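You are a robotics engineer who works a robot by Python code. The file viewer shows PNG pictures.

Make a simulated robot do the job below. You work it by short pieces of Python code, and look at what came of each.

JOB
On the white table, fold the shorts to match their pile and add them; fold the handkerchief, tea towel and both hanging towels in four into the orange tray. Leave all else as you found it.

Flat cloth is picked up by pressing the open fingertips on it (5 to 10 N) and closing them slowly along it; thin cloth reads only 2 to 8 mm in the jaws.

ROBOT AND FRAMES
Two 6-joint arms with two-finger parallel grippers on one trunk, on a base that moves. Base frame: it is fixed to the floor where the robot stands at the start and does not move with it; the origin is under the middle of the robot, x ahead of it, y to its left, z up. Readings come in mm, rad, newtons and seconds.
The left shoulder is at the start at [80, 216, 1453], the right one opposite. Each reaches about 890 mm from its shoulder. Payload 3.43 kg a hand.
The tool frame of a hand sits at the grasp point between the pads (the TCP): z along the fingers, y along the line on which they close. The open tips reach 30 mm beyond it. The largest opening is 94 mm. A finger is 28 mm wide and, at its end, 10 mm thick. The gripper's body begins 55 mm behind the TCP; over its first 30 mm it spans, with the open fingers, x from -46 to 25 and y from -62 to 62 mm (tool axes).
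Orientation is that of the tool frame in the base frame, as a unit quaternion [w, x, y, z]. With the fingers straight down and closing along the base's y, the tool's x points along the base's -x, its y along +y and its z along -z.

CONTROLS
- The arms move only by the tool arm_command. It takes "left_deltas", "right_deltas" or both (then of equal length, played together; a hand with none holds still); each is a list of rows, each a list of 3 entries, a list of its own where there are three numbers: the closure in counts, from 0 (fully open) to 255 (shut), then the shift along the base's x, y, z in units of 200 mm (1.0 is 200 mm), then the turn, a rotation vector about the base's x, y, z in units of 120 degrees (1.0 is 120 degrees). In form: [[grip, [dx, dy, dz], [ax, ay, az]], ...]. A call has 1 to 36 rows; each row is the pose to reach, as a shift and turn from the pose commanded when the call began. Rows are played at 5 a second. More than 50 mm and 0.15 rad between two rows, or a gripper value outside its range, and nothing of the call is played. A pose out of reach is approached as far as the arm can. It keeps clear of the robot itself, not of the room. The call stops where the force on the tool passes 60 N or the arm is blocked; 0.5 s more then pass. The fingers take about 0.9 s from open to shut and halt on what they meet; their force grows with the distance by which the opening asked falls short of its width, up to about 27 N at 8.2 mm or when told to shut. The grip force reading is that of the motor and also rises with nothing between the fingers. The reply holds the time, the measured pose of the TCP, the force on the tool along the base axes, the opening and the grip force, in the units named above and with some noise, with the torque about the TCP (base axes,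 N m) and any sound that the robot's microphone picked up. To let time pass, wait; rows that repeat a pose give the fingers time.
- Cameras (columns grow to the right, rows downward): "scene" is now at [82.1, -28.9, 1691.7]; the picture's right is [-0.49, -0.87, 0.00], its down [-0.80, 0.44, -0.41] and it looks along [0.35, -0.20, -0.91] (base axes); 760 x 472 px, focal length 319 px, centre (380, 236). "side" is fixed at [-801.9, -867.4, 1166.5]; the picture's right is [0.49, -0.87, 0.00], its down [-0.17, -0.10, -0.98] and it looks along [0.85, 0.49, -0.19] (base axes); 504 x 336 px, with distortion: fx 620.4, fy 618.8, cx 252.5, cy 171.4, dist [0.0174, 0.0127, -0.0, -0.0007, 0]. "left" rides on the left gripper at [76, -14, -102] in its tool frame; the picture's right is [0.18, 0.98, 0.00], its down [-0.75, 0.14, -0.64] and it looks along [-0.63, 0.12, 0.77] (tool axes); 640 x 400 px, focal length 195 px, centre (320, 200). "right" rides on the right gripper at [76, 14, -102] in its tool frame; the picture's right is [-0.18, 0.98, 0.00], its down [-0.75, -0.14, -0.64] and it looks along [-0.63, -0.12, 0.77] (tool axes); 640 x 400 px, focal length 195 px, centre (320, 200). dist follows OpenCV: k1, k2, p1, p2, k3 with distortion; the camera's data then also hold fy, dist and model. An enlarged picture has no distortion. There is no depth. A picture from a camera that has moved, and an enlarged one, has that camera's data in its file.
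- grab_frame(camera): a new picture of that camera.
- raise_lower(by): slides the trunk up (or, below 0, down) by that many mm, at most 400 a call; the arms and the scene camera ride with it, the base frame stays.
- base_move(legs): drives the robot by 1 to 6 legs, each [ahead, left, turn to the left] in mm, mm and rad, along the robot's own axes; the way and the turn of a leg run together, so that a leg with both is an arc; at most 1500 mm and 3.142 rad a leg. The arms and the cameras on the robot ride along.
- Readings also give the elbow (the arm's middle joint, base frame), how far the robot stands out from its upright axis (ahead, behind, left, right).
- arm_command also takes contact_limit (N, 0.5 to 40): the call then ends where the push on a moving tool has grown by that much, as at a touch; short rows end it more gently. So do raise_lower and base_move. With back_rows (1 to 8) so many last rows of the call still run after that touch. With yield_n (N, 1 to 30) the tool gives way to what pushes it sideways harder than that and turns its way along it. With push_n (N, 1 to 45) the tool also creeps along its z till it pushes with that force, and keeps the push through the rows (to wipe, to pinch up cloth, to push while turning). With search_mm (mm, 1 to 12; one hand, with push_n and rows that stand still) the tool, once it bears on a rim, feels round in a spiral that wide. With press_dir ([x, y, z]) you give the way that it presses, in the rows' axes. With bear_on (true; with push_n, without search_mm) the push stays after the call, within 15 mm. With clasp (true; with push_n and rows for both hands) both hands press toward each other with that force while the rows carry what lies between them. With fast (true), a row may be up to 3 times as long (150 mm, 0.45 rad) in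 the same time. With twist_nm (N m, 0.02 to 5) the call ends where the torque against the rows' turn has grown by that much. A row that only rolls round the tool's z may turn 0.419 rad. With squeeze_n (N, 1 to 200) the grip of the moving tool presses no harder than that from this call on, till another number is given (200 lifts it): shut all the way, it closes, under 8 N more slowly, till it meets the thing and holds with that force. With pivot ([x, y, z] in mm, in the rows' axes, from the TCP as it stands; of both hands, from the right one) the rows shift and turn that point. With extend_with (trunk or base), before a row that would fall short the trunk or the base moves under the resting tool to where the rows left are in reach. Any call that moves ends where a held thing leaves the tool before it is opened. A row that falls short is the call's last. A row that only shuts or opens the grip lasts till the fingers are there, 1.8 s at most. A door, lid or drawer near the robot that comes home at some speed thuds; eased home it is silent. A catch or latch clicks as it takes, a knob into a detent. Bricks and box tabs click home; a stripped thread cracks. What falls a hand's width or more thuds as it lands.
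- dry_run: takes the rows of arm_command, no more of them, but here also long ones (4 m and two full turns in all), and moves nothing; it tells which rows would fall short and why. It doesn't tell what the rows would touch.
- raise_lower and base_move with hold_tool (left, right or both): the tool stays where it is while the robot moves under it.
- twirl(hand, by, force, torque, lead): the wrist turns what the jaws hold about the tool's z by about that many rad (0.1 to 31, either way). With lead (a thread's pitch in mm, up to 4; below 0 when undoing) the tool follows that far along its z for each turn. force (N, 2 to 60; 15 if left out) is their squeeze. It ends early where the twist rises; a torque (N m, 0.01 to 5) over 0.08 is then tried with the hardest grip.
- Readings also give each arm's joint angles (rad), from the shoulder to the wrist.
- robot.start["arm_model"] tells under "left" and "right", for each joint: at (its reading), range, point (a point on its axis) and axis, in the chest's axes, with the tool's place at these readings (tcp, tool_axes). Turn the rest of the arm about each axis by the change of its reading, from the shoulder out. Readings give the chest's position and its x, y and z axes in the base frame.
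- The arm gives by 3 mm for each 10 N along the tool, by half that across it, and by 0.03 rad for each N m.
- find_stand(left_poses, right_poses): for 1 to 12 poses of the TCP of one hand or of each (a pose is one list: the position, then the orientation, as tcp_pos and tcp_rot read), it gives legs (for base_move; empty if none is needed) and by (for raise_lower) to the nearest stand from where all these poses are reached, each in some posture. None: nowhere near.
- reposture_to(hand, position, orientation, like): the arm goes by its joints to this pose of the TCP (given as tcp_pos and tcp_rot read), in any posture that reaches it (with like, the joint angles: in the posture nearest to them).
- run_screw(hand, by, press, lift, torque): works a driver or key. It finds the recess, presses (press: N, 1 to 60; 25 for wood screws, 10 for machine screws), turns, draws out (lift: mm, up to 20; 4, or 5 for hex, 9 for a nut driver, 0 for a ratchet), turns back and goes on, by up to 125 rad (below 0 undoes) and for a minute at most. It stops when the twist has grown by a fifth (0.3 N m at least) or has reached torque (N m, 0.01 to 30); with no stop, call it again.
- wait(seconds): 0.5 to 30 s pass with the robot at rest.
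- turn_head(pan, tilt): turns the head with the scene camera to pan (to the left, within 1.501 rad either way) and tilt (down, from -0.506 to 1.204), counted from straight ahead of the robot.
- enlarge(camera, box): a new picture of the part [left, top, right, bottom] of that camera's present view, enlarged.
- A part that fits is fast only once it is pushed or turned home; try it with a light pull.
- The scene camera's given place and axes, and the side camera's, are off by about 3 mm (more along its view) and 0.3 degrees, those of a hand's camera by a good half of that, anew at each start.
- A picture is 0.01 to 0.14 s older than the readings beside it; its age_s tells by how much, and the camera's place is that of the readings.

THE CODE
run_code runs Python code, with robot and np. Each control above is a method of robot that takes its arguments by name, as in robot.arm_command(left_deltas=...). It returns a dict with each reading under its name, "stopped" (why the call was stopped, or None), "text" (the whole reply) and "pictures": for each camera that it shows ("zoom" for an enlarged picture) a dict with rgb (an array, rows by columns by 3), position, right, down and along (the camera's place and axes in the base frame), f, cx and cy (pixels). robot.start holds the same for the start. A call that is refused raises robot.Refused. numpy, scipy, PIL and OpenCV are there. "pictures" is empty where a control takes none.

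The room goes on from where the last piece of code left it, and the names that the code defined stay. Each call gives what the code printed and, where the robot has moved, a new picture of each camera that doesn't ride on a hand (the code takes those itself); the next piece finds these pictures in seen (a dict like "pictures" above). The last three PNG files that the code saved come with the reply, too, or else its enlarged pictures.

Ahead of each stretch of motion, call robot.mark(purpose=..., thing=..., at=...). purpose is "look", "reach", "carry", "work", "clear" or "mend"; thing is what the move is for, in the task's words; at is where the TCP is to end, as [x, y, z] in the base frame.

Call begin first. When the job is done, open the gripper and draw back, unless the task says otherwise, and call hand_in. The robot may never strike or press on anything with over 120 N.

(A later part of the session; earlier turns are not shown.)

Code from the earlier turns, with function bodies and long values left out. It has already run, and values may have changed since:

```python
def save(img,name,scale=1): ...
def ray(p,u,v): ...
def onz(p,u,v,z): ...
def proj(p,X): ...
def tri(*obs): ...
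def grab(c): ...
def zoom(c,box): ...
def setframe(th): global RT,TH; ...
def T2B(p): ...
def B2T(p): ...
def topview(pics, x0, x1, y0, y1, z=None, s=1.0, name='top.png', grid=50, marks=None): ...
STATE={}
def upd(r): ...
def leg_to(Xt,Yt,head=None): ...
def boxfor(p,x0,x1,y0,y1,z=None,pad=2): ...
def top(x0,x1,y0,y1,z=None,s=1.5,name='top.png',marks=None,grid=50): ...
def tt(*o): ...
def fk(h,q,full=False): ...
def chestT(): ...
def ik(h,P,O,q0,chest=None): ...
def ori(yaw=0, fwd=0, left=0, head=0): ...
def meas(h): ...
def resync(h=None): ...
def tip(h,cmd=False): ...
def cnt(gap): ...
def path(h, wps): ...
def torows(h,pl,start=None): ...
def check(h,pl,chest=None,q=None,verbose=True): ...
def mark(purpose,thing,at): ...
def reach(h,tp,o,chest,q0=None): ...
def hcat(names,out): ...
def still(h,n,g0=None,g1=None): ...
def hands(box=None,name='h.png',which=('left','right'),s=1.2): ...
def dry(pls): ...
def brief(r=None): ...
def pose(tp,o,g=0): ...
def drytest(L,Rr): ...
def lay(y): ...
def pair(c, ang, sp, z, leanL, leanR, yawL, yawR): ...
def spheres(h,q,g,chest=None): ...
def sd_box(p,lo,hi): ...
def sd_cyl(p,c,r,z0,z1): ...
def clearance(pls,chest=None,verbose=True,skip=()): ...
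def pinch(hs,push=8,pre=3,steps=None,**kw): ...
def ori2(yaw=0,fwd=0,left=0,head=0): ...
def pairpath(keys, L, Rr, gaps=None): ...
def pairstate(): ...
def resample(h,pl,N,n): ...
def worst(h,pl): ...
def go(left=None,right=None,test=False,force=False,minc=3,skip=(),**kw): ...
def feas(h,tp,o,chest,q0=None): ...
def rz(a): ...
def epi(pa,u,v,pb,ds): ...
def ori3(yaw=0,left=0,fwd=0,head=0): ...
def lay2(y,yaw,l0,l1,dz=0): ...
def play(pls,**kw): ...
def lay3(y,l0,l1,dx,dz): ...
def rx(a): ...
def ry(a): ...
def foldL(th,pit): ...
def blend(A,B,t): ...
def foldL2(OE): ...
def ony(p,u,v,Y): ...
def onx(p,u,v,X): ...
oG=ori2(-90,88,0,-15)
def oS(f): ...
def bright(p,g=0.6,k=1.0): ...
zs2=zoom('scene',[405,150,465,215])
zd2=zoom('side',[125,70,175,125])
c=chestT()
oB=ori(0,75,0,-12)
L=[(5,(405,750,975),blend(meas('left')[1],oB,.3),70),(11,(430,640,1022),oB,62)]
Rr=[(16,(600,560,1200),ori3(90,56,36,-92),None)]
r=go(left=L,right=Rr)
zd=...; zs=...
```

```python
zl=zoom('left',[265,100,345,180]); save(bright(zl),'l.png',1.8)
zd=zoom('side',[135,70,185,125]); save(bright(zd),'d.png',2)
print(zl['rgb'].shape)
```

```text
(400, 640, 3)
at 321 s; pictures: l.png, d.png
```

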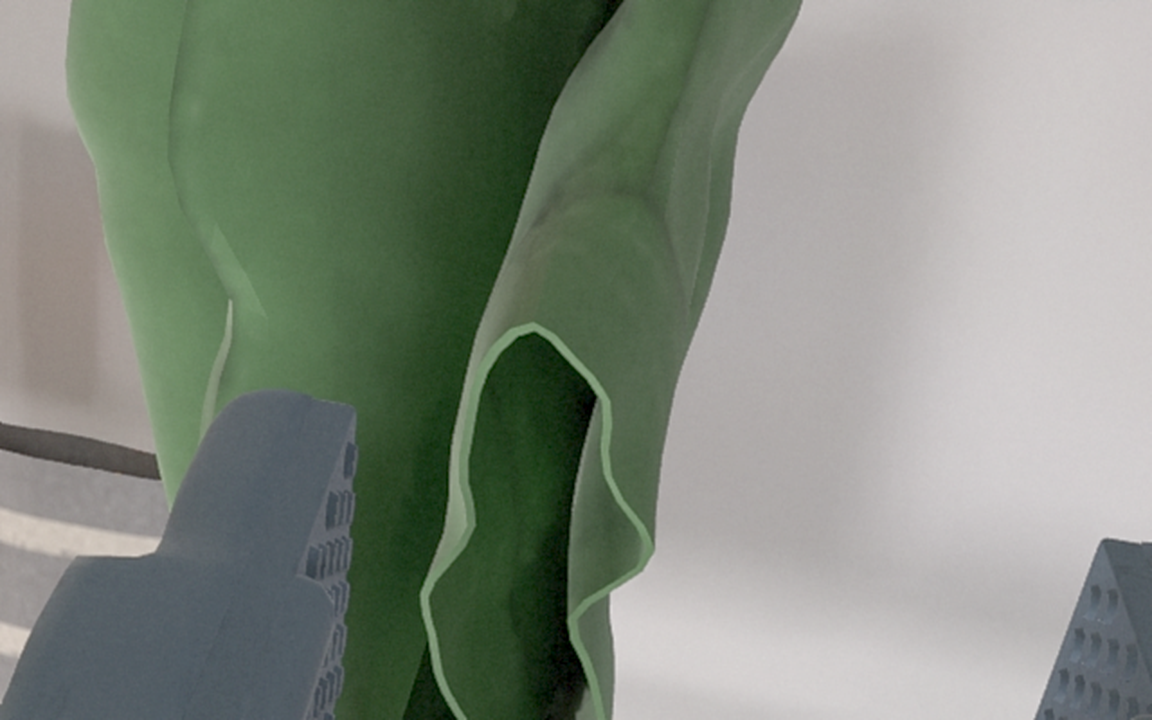

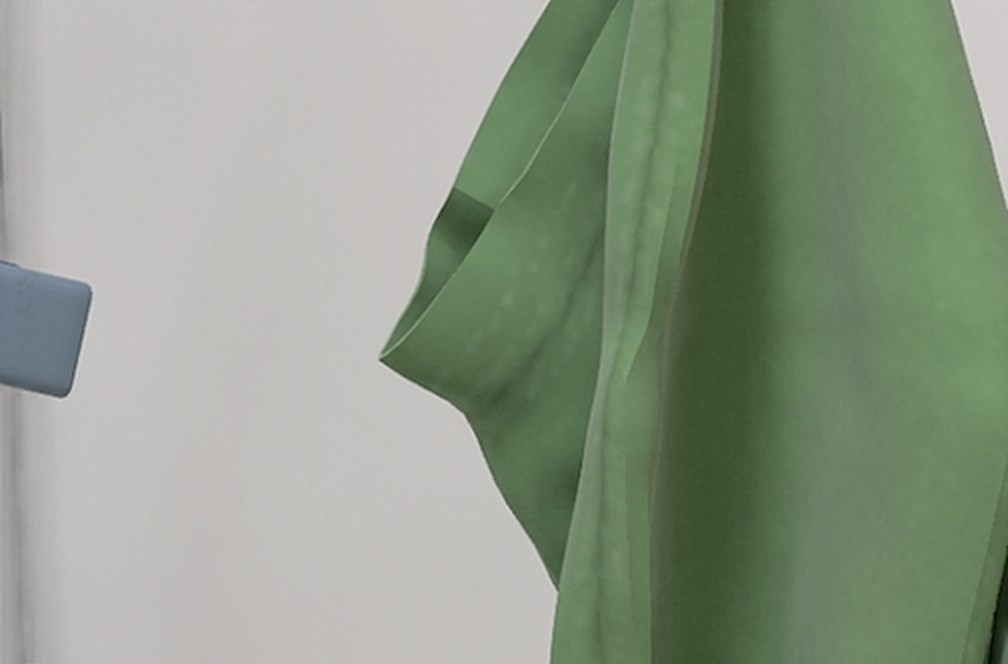

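```python
B0=tt((zl,533/1.8,326/1.8),(zd,381/2,358/2)); B1=tt((zl,595/1.8,193/1.8),(zd,466/2,412/2))
K1=tt((zl,572/1.8,620/1.8),(zd,455/2,188/2)); K2=tt((zl,652/1.8,548/1.8),(zd,428/2,240/2))
K3=tt((zl,425/1.8,595/1.8),(zd,520/2,178/2))
print(B0,B1,K1,K2,K3)
d=B1[0]-B0[0]; print(d/np.linalg.norm(d), np.linalg.norm(d))
```

```text
(array([ 509.36,  603.74, 1011.8 ]), [0.4, 0.4]) (array([533.53, 604.18, 996.53]), [0.6, 0.6]) (array([ 534.77,  609.23, 1054.65]), [0.6, 0.6]) (array([ 532.2 ,  619.75, 1040.91]), [0.5, 0.5]) (array([ 540.48,  584.96, 1057.76]), [0.2, 0.2])
[ 0.85  0.02 -0.53] 28.59277600824903
at 321 s; pictures: none, as the robot has not moved
```

```python
oB2=ori(0,73,0,-5)
mark('reach','shorts',(538,602,1010))
r=go(left=[(4,(485,610,1022),blend(meas('left')[1],oB2,.8),54),(4,(538,602,1010),oB2,52),(1,None,None,50),(3,None,None,0),(2,None,None,0)])
if r:
    zl=zoom('left',[245,90,405,230]); save(bright(zl),'l.png',1.6)
    zd=zoom('side',[125,60,195,135]); save(bright(zd),'d.png',2)
```

```text
left rows 14 step 18 mm 0.024 rad, joint step 0.06 bad [] q end [-0.53, 0.22, 0.0, 1.76, -0.59, -0.83, 0.57]
clearance (mm,row,part) {'arms': (7, 3, 2, 1)}
DRY: left hand would fall short: row 5, 6, 7, 8, 9, 10, 11, 12, 13, 14 (row 5: the arm would meet the other arm; short by 18.0 mm and 0.017 rad; another posture of the arm reaches the last pose; with extend_with the robot looks for a place from which the rows are in reach)
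NOT MOVED
at 322 s; pictures: scene, side
```

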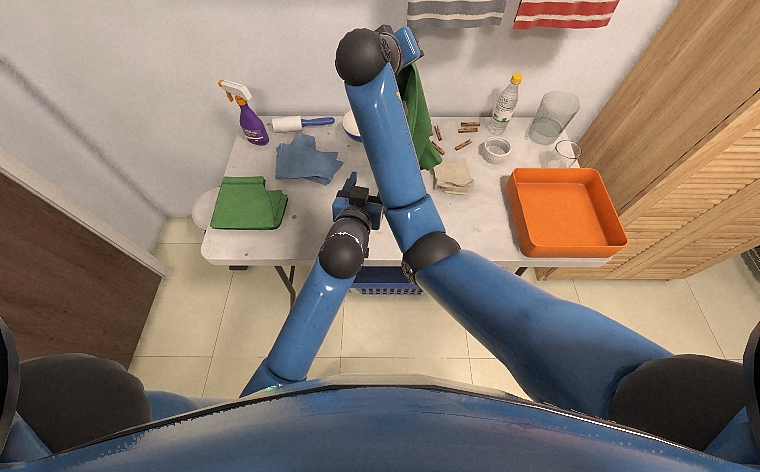

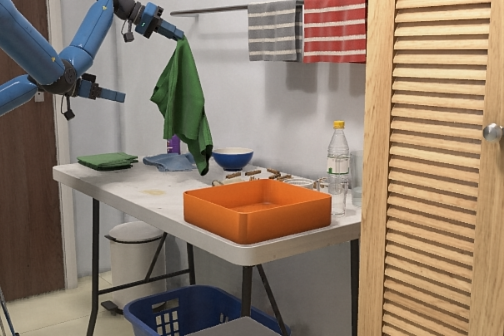

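```python
oB2=ori(0,77,0,-22)
mark('reach','shorts',(537,599,1010))
r=go(left=[(4,(483,620,1021),blend(meas('left')[1],oB2,.9),58),(4,(537,599,1010),oB2,56),(1,None,None,54),(3,None,None,0),(2,None,None,0)],minc=15)
if r:
    zl=zoom('left',[245,90,405,230]); save(bright(zl),'l.png',1.6)
    zd=zoom('side',[125,60,195,135]); save(bright(zd),'d.png',2)
```

```text
left rows 14 step 19 mm 0.041 rad, joint step 0.10 bad [] q end [-0.38, 0.16, 0.0, 1.79, 0.0, -0.6, -0.0]
clearance (mm,row,part) {'arms': (54, 0, 2, 0)}
t 325.9 stopped None | base [-129.62  618.43] dh 0.002 chest z 1332.2
   left tip [ 536.54  598.88 1010.16] F [ 2.07  0.24 -0.9 ] gap 3.4 gf 20.2 q [-0.38, 0.16, 0.0, 1.79, 0.0, -0.61, 0.0]
   right tip [ 599.97  560.7  1200.35] F [-1.06  0.2  -3.7 ] gap 2.9 gf 27.3 q [-0.48, 0.76, 0.0, 1.65, -0.76, -1.54, -0.17]
at 326 s; pictures: scene, side, l.png, d.png
```

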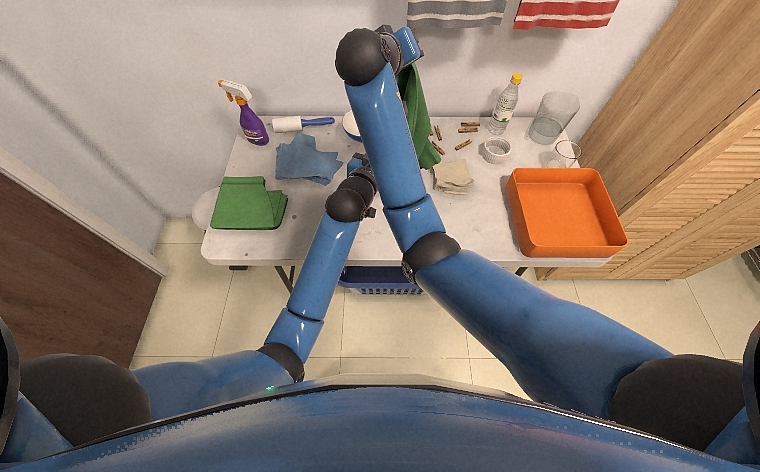

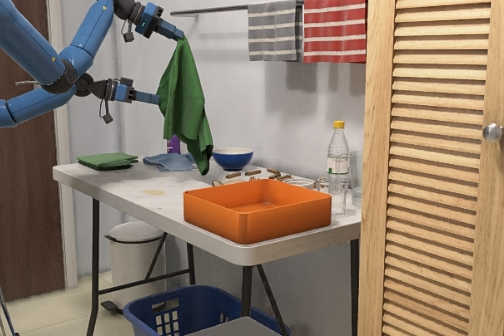

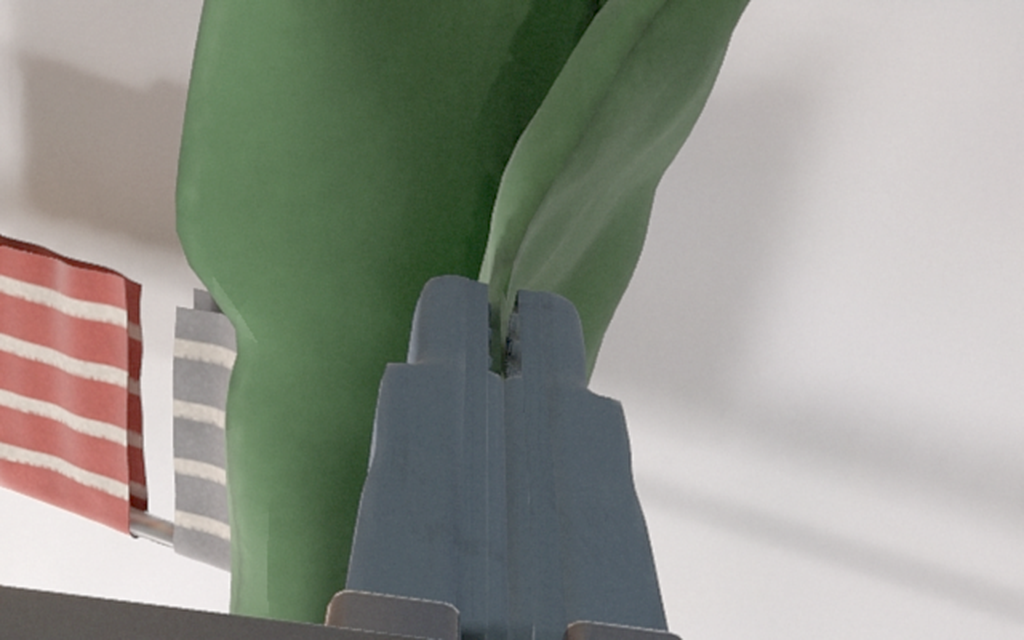

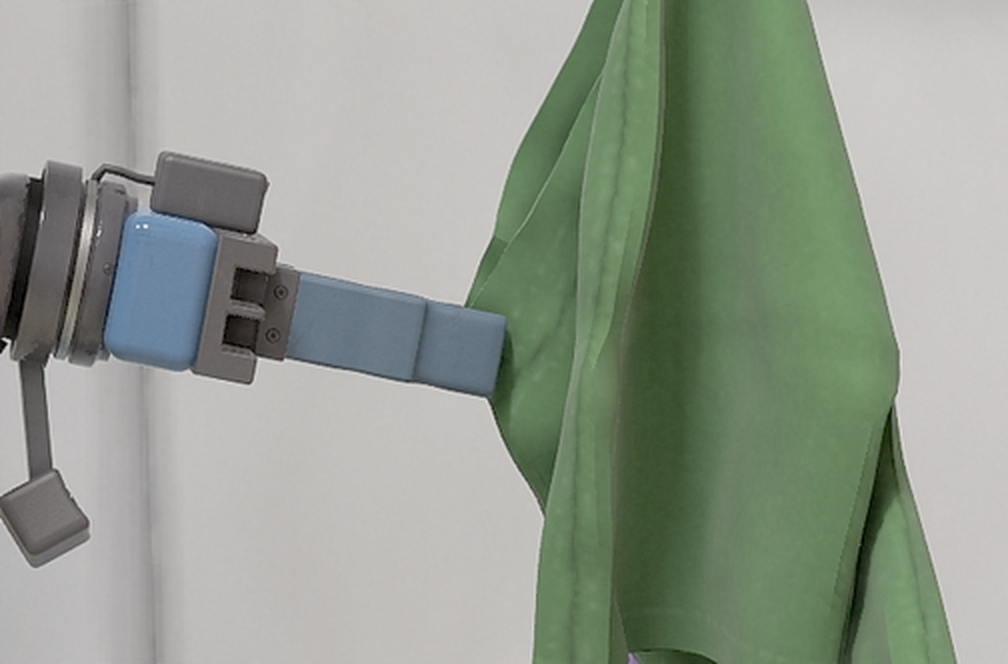

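```python
print(chestT())
qR=[.1,.4,0,1.6,.8,-1.5,-1.3]; qL=[-.1,.4,0,1.6,.5,-1.5,-1.3]
for c in ([-129,620,1332],[-129,660,1250],[-90,680,1280],[-60,690,1300],[-30,700,1330]):
    print(c)
    print('  lay R',[reach('right',(x,535,z),ori3(90,42,f),c,qR)[1:] for x,z,f in ((700,1085,36),(550,925,38),(378,764,42))])
    print('  lay L',[reach('left',(x,765,z),ori3(-90,-15,f),c,qL)[1:] for x,z,f in ((700,1085,36),(550,925,38),(378,764,42))])
    print('  fold R',[reach('right',p,o,c)[1:] for p,o in (((630,853,742),ori2(0,20,0)),((630,853,742),ori2(0,30,10)),((630,672,892),ori2(0,16,20)),((630,493,772),ori2(0,12,40)))])
    print('  fold L',[reach('left',p,o,c)[1:] for p,o in (((372,554,768),ori(0,0,-12)),((372,668,843),ori(-45,20,-12)))])
    print('  grasp L',reach('left',(350,585,742),oG,c))
```

```text
[-128.6   619.85 1332.2 ]
[-129, 620, 1332]
  lay R [(0, np.float64(0.0)), (0, np.float64(0.0)), (0, np.float64(0.0))]
  lay L [(0, np.float64(0.0)), (0, np.float64(0.0)), (0, np.float64(0.0))]
  fold R [(98, np.float64(0.49)), (92, np.float64(0.32)), (0, np.float64(0.0)), (18, np.float64(0.24))]
  fold L [(0, np.float64(0.0)), (0, np.float64(0.0))]
  grasp L ([-0.83, -0.04, 0.0, 0.97, -2.29, -0.8, 0.92], 0, np.float64(0.0))
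[-129, 660, 1250]
  lay R [(0, np.float64(0.0)), (0, np.float64(0.0)), (0, np.float64(0.0))]
  lay L [(0, np.float64(0.0)), (0, np.float64(0.0)), (0, np.float64(0.0))]
  fold R [(45, np.float64(0.39)), (35, np.float64(0.24)), (0, np.float64(0.0)), (5, np.float64(0.09))]
  fold L [(0, np.float64(0.0)), (0, np.float64(0.0))]
  grasp L ([-0.93, -0.11, 0.0, 1.36, -1.91, -0.71, 0.46], 0, np.float64(0.0))
[-90, 680, 1280]
  lay R [(0, np.float64(0.0)), (0, np.float64(0.0)), (0, np.float64(0.0))]
  lay L [(0, np.float64(0.0)), (0, np.float64(0.0)), (0, np.float64(0.0))]
  fold R [(30, np.float64(0.29)), (18, np.float64(0.14)), (0, np.float64(0.0)), (1, np.float64(0.02))]
  fold L [(0, np.float64(0.0)), (0, np.float64(0.0))]
  grasp L ([-1.08, -0.07, 0.0, 1.22, -1.9, -0.88, 0.54], 0, np.float64(0.0))
[-60, 690, 1300]
  lay R [(0, np.float64(0.0)), (0, np.float64(0.0)), (0, np.float64(0.0))]
  lay L [(0, np.float64(0.0)), (0, np.float64(0.0)), (0, np.float64(0.0))]
  fold R [(20, np.float64(0.22)), (8, np.float64(0.07)), (0, np.float64(0.0)), (0, np.float64(0.0))]
  fold L [(0, np.float64(0.0)), (0, np.float64(0.0))]
  grasp L ([-1.19, -0.05, 0.0, 1.11, -1.88, -1.0, 0.59], 0, np.float64(0.0))
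[-30, 700, 1330]
  lay R [(0, np.float64(0.0)), (0, np.float64(0.0)), (0, np.float64(0.0))]
  lay L [(0, np.float64(0.0)), (0, np.float64(0.0)), (0, np.float64(0.0))]
  fold R [(16, np.float64(0.17)), (3, np.float64(0.03)), (0, np.float64(0.0)), (0, np.float64(0.0))]
  fold L [(0, np.float64(0.0)), (0, np.float64(0.0))]
  grasp L ([-1.31, 0.03, 0.0, 0.91, -1.87, -1.13, 0.7], 0, np.float64(0.0))
at 326 s; pictures: none, as the robot has not moved
```

```python
r=robot.wait(seconds=0.5); upd(r); print([l for l in r['text'].split('\n') if 'trunk' in l or 'stands' in l])
for c in ([-110,690,1232],[-100,700,1212],[-110,710,1200]):
    print(c)
    print('  lay R',[reach('right',(x,535,z),ori3(90,42,f),c,qR) for x,z,f in ((700,1085,36),(378,764,42))])
    print('  lay L',[reach('left',(x,765,z),ori3(-90,-15,f),c,qL) for x,z,f in ((700,1085,36),(378,764,42))])
    print('  fold R',[reach('right',p,o,c)[1:] for p,o in (((630,853,742),ori2(0,20,0)),((630,853,742),ori2(0,25,5)),((630,672,892),ori2(0,16,20)),((630,493,772),ori2(0,12,40)))])
    print('  fold L',[reach('left',p,o,c) for p,o in (((372,554,768),ori(0,0,-12)),)])
    print('  grasp L',reach('left',(350,585,742),oG,c))
```

```text
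['trunk travel left (down, up): [-664.0, 176.0]', 'stands out: [740.0, 380.0, 370.0, 340.0]']
[-110, 690, 1232]
  lay R [([0.15, 1.1, 0.0, 0.98, 0.82, -1.58, -1.74], 0, np.float64(0.0)), ([0.32, -0.13, 0.0, 1.9, 0.93, -1.42, -2.16], 0, np.float64(0.0))]
  lay L [([-0.13, 1.07, 0.0, 1.2, 0.18, -1.62, -1.45], 0, np.float64(0.0)), ([-0.3, -0.23, 0.0, 2.11, 0.06, -1.11, -1.37], 0, np.float64(0.0))]
  fold R [(22, np.float64(0.26)), (16, np.float64(0.17)), (0, np.float64(0.0)), (1, np.float64(0.01))]
  fold L [([-0.65, 0.46, 0.0, 1.47, 0.17, -1.79, 0.69], 0, np.float64(0.0))]
  grasp L ([-1.04, -0.09, 0.0, 1.4, -1.78, -0.8, 0.33], 0, np.float64(0.0))
[-100, 700, 1212]
  lay R [([0.17, 1.11, 0.0, 1.04, 0.83, -1.64, -1.7], 0, np.float64(0.0)), ([0.36, -0.14, 0.0, 1.97, 0.93, -1.49, -2.13], 0, np.float64(0.0))]
  lay L [([-0.15, 1.09, 0.0, 1.24, 0.17, -1.67, -1.43], 0, np.float64(0.0)), ([-0.35, -0.23, 0.0, 2.18, 0.02, -1.18, -1.32], 0, np.float64(0.0))]
  fold R [(13, np.float64(0.17)), (6, np.float64(0.08)), (0, np.float64(0.0)), (0, np.float64(0.0))]
  fold L [([-0.67, 0.47, 0.0, 1.52, 0.17, -1.85, 0.73], 0, np.float64(0.0))]
  grasp L ([-1.08, -0.1, 0.0, 1.47, -1.7, -0.83, 0.23], 0, np.float64(0.0))
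[-110, 710, 1200]
  lay R [([0.18, 1.17, 0.0, 0.95, 0.83, -1.62, -1.74], 0, np.float64(0.0)), ([0.38, -0.1, 0.0, 1.97, 0.94, -1.53, -2.11], 0, np.float64(0.0))]
  lay L [([-0.17, 1.14, 0.0, 1.17, 0.16, -1.65, -1.42], 0, np.float64(0.0)), ([-0.37, -0.18, 0.0, 2.17, 0.01, -1.22, -1.3], 0, np.float64(0.0))]
  fold R [(12, np.float64(0.17)), (6, np.float64(0.08)), (0, np.float64(0.0)), (0, np.float64(0.0))]
  fold L [([-0.68, 0.51, 0.0, 1.47, 0.17, -1.85, 0.73], 0, np.float64(0.0))]
  grasp L ([-1.07, -0.07, 0.0, 1.49, -1.67, -0.81, 0.18], 0, np.float64(0.0))
at 326 s; pictures: scene, side
```

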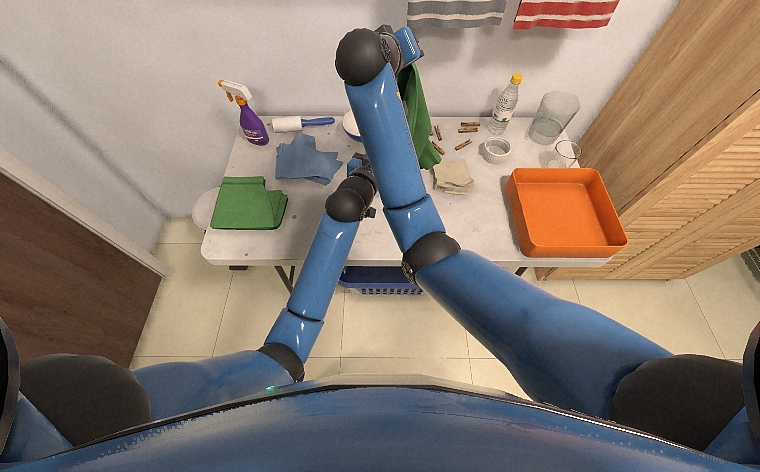

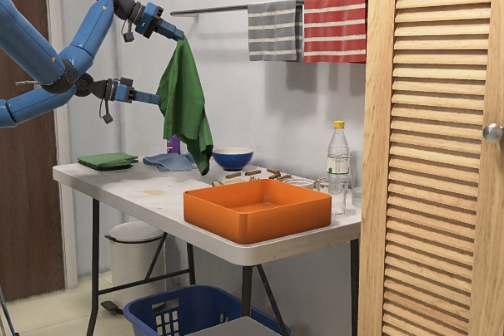

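```python
oL0=meas('left')[1]; oR0=meas('right')[1]
oL1=ori3(-90,-17,36); oR1=ori3(90,46,36)
L=[(5,(545,662,1068),blend(oL0,oL1,.33),None),(5,(608,735,1108),blend(oL0,oL1,.68),None),(6,(675,764,1112),oL1,None)]
Rr=[(5,(612,552,1212),blend(oR0,oR1,.33),None),(5,(642,545,1172),blend(oR0,oR1,.68),None),(6,(675,538,1112),oR1,None)]
a=path('left',L); b=path('right',Rr)
print([round(np.linalg.norm((x[0]+30*x[1][:,2])-(y[0]+30*y[1][:,2]))) for x,y in zip(a,b)])
mark('work','shorts',(675,764,1112))
r=go(left=L,right=Rr,minc=15)
if r:
    zd=zoom('side',[110,30,260,190]); save(bright(zd),'d.png',2)
    zs=zoom('scene',[250,40,480,230]); save(bright(zs),'s.png',1.5)
```

```text
[201, 197, 194, 193, 193, 194, 193, 195, 199, 203, 208, 212, 217, 221, 224, 226]
left rows 16 step 25 mm 0.097 rad, joint step 0.18 bad [] q end [-0.0, 0.92, 0.0, 1.26, 0.29, -1.55, -1.57]
right rows 16 step 14 mm 0.105 rad, joint step 0.15 bad [] q end [0.06, 0.97, 0.0, 0.98, 0.84, -1.44, -1.78]
clearance (mm,row,part) {'arms': (93, 0, 2, 1)}
t 331.0 stopped None | base [-129.62  618.43] dh 0.002 chest z 1332.2
   left tip [ 674.92  763.89 1111.75] F [ 0.41  0.07 -0.1 ] gap 3.1 gf 20.1 q [-0.0, 0.92, 0.0, 1.27, 0.29, -1.56, -1.57]
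   right tip [ 675.42  537.59 1111.37] F [ 0.47  0.42 -3.4 ] gap 2.9 gf 26.9 q [0.06, 0.98, 0.0, 0.97, 0.85, -1.44, -1.79]
at 331 s; pictures: scene, side, d.png, s.png
```

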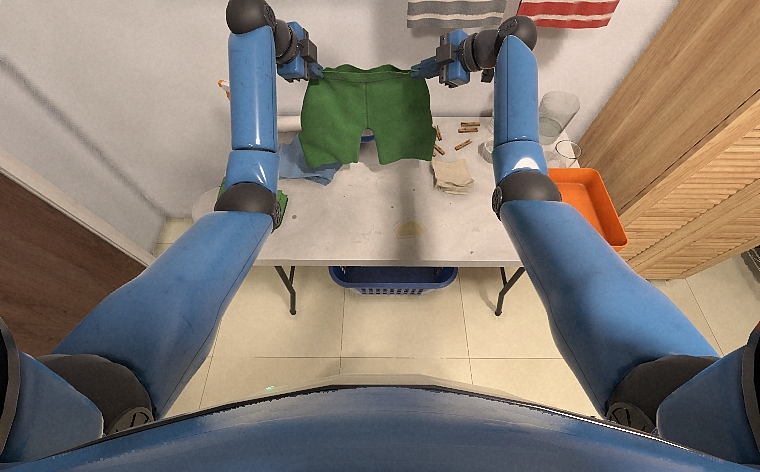

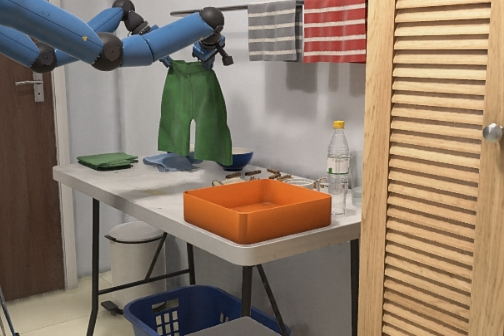

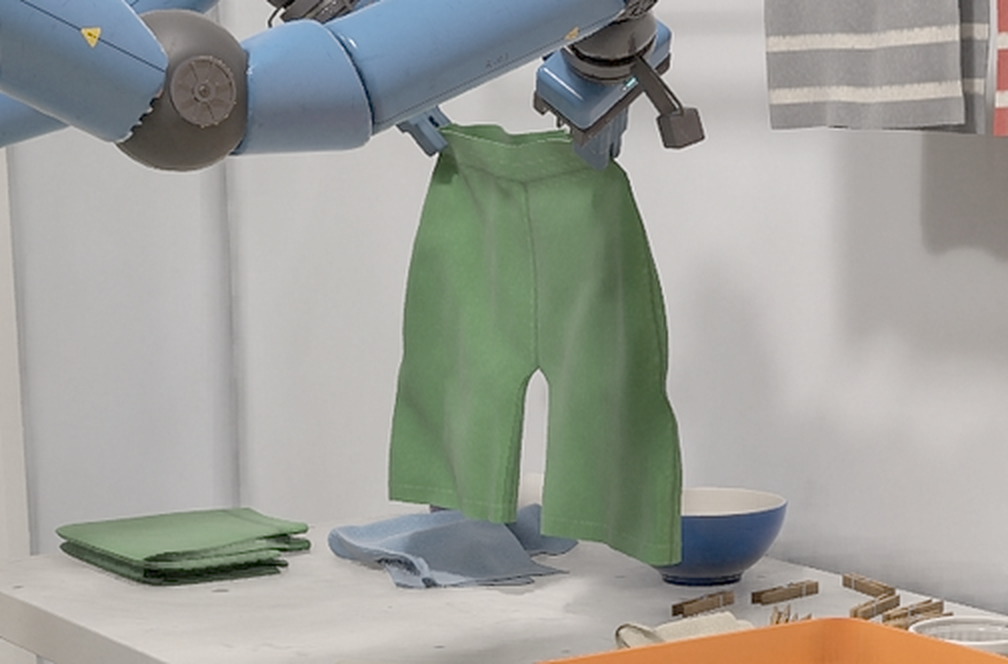

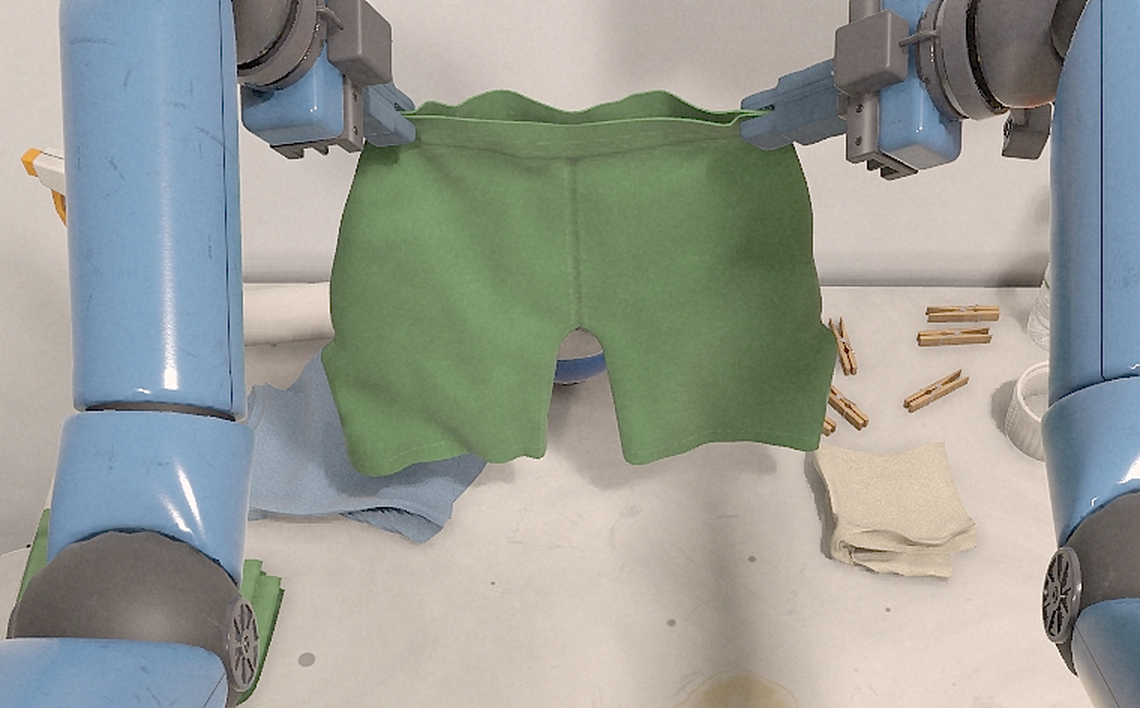

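```python
keys=[(4,690,1072,36),(3,645,1026,36),(5,543,918,38),(5,432,803,41),(4,375,764,42)]
L=[(n,(x,765,z),ori3(-90,-17,f),None) for n,x,z,f in keys]
Rr=[(n,(x,536,z),ori3(90,l,f),None) for (n,x,z,f),l in zip(keys,(46,46,45,44,44))]
mark('work','shorts',(375,765,764))
r=go(left=L,right=Rr)
if r:
    zd=zoom('side',[70,110,250,230]); save(bright(zd),'d.png',2)
    zz=top(280,800,400,920,s=1.8)
```

```text
left rows 21 step 35 mm 0.010 rad, joint step 0.09 bad [] q end [-0.01, -0.22, 0.0, 1.79, 0.39, -0.87, -1.83]
right rows 21 step 35 mm 0.011 rad, joint step 0.12 bad [] q end [0.1, -0.1, 0.0, 1.54, 1.0, -1.07, -2.32]
clearance (mm,row,part) {'arms': (208, 0, 6, 6)}
t 337.6 stopped None | base [-129.62  618.43] dh 0.002 chest z 1332.2
   left tip [373.87 764.88 765.1 ] F [ 4.74 -2.43  0.5 ] gap 3.1 gf 19.6 q [-0.0, -0.23, 0.0, 1.79, 0.38, -0.87, -1.82]
   right tip [374.01 535.83 764.64] F [0.28 1.64 0.  ] gap 2.9 gf 27.1 q [0.1, -0.1, 0.0, 1.54, 0.99, -1.08, -2.31]
at 338 s; pictures: scene, side, d.png, top.png
```

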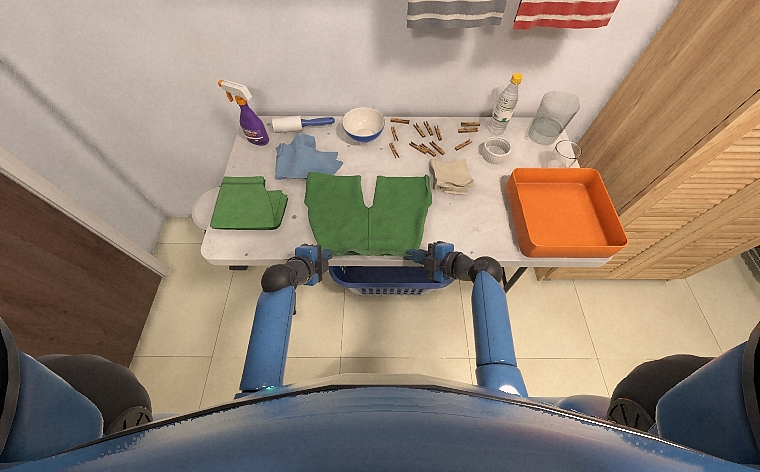

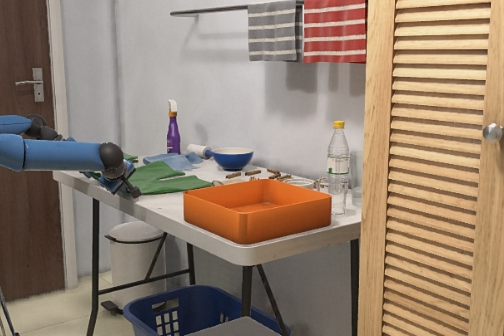

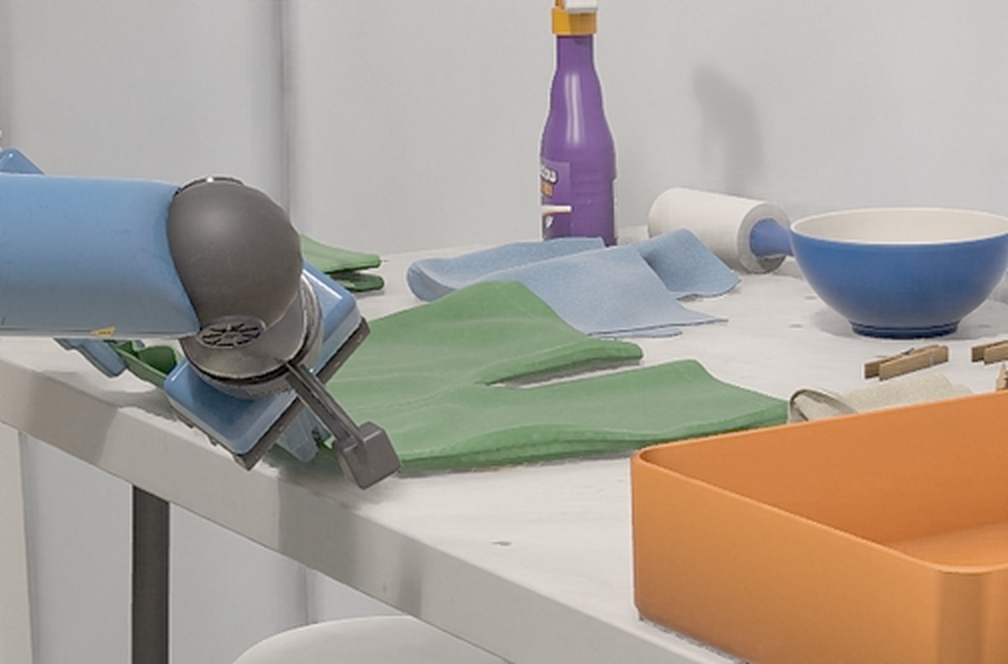

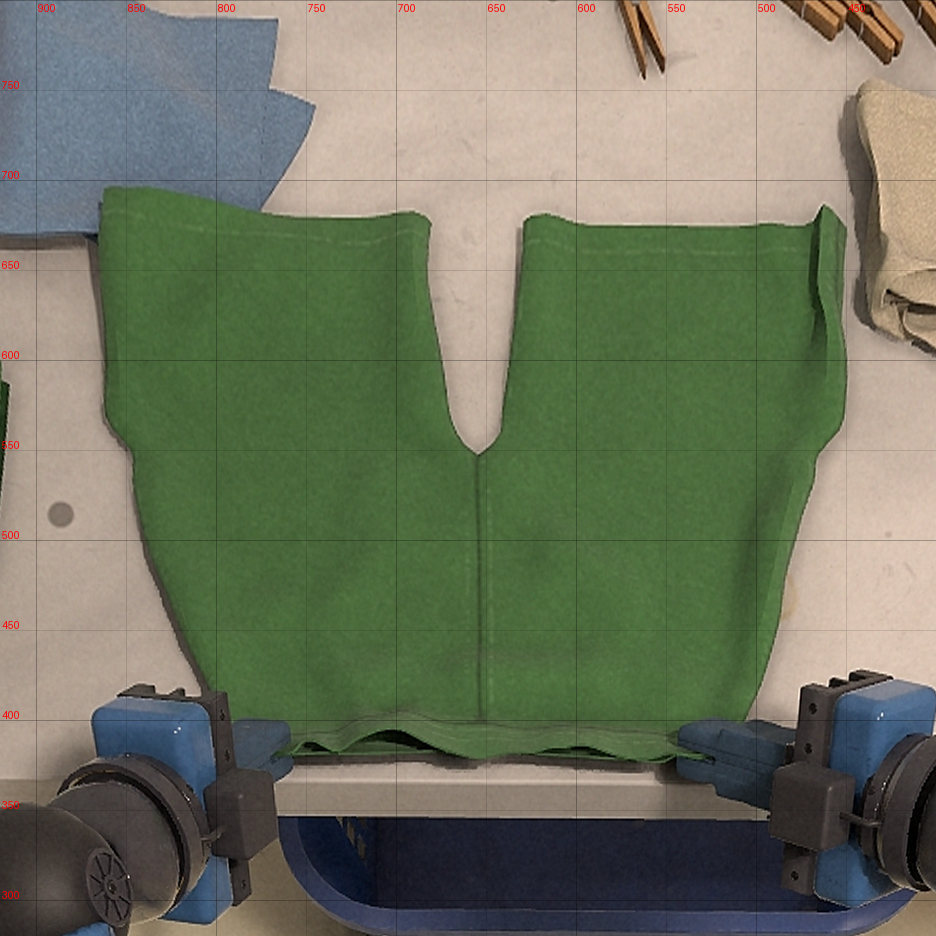

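```python
brief()
zs=zoom('scene',[310,215,430,285]); save(bright(zs),'s.png',1.6)
zl=zoom('left',[140,0,500,225]); save(bright(zl),'l.png',1.6)
zr=zoom('right',[140,0,500,225]); save(bright(zr),'r.png',1.6)
```

```text
t 337.6 stopped None | base [-129.62  618.43] dh 0.002 chest z 1332.2
   left tip [373.87 764.88 765.1 ] F [ 4.74 -2.43  0.5 ] gap 3.1 gf 19.6 q [-0.0, -0.23, 0.0, 1.79, 0.38, -0.87, -1.82]
   right tip [374.01 535.83 764.64] F [0.28 1.64 0.  ] gap 2.9 gf 27.1 q [0.1, -0.1, 0.0, 1.54, 0.99, -1.08, -2.31]
at 338 s; pictures: s.png, l.png, r.png
```

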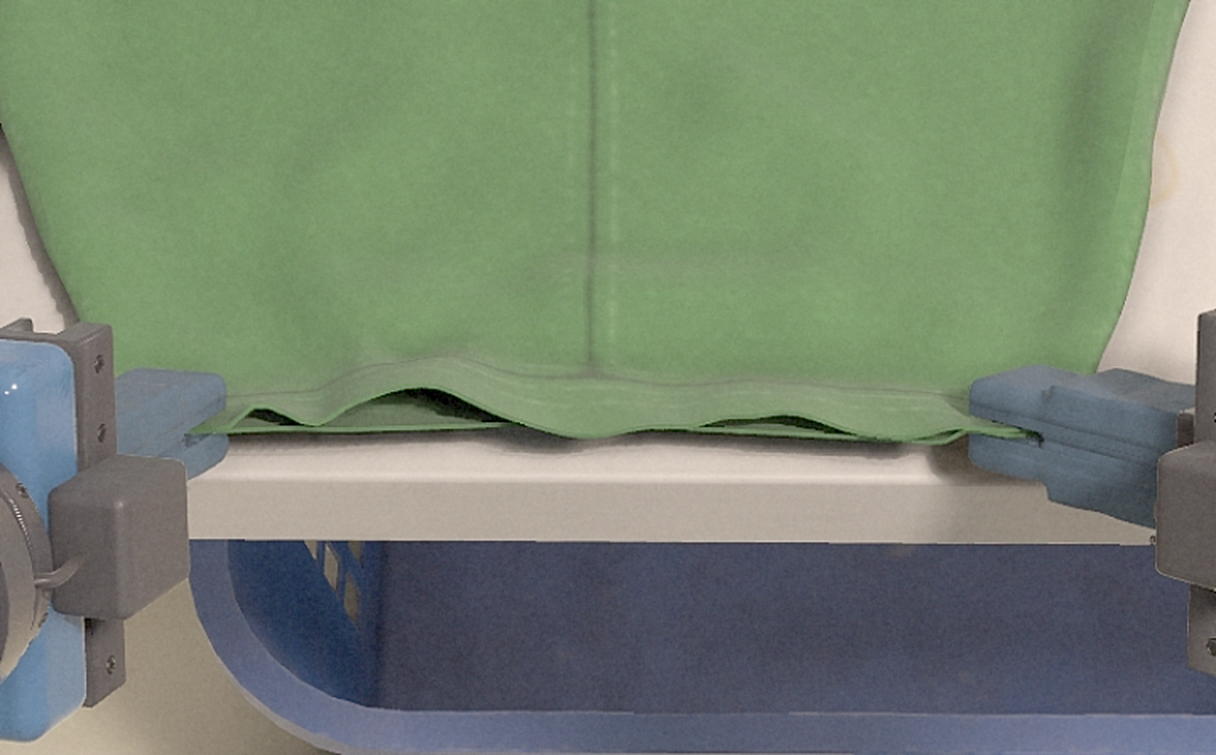

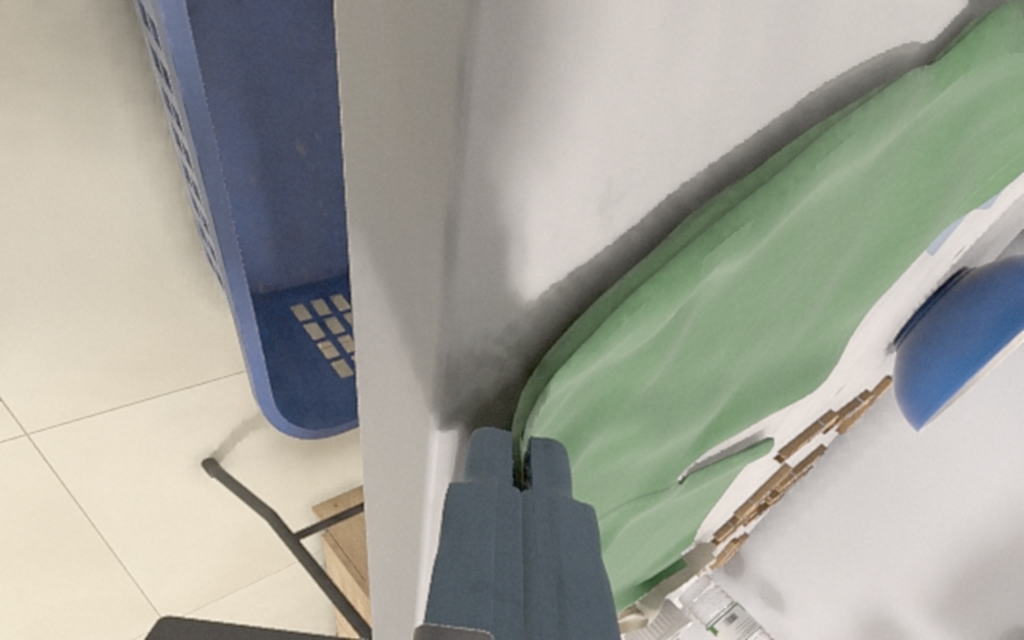

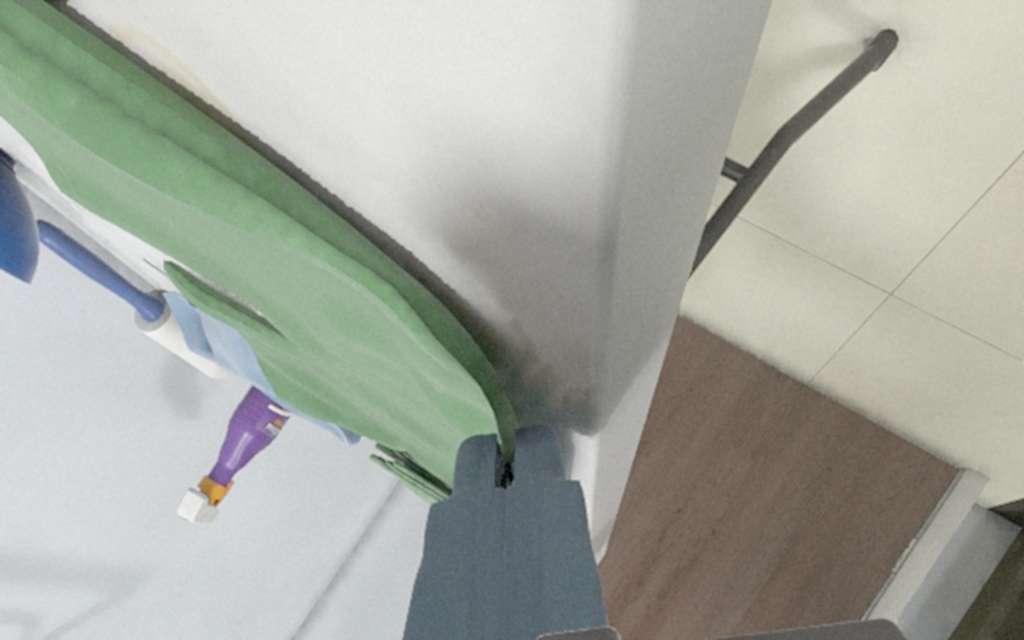

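```python
oR=ori3(90,44,42); zr_=oR[:,2]; oF=ori2(0,22,0)
t0=np.array([360,536,759.])
L=[(2,(360,765,760),None,None)]
Rr=[(2,t0,oR,None),(2,t0,oR,16),(2,t0-32*zr_+[0,0,6],oR,20),(8,(400,560,880),blend(oR,oF,.62),40)]
mark('clear','shorts',(400,560,880))
r=go(left=L,right=Rr,skip=())
if r:
    zz=top(280,800,400,920,s=1.8)
    for c in ([10,700,1332],[25,700,1332],[40,700,1332]):
        print(c,reach('right',(622,853,742),oF,c),reach('left',tip('left'),meas('left')[1],c,STATE['left_joint angles']),reach('left',(355,554,768),ori(0,0,-12),c))
```

```text
left rows 2 step 7 mm 0.000 rad, joint step 0.02 bad [] q end [-0.01, -0.26, 0.0, 1.8, 0.39, -0.84, -1.83]
right rows 14 step 28 mm 0.144 rad, joint step 0.29 bad [] q end [-0.33, -0.05, 0.0, 2.03, 0.01, -1.29, -0.33]
clearance (mm,row,part) {'arms': (165, 13, 3, 3)}
t 341.8 stopped None | base [-129.62  618.43] dh 0.002 chest z 1332.2
   left tip [361.04 765.48 759.26] F [ 1.44  0.18 -0.2 ] gap 3.1 gf 20.0 q [-0.0, -0.26, 0.0, 1.8, 0.39, -0.85, -1.83]
   right tip [401.49 560.35 880.14] F [ 0.54  0.01 -2.4 ] gap 40.1 gf 0.0 q [-0.34, -0.04, 0.0, 2.03, 0.0, -1.3, -0.33]
[10, 700, 1332] ([-0.69, 0.89, 0.0, 0.22, -0.33, -0.82, 0.88], 1, np.float64(0.01)) ([-0.6, -0.57, 0.0, 2.0, -0.19, -0.67, -0.99], 0, np.float64(0.0)) ([-0.87, 0.15, 0.0, 1.59, 0.13, -1.58, 0.88], 0, np.float64(0.0))
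[25, 700, 1332] ([-0.71, 0.75, 0.0, 0.5, -0.3, -0.98, 0.84], 0, np.float64(0.0)) ([-0.66, -0.6, 0.0, 2.02, -0.27, -0.67, -0.88], 0, np.float64(0.0)) ([-0.9, 0.12, 0.0, 1.63, 0.13, -1.59, 0.91], 0, np.float64(0.0))
[40, 700, 1332] ([-0.73, 0.67, 0.0, 0.66, -0.29, -1.05, 0.84], 0, np.float64(0.0)) ([-0.73, -0.63, 0.0, 2.03, -0.35, -0.67, -0.76], 0, np.float64(0.0)) ([-0.93, 0.1, 0.0, 1.66, 0.13, -1.59, 0.94], 0, np.float64(0.0))
at 342 s; pictures: scene, side, top.png
```

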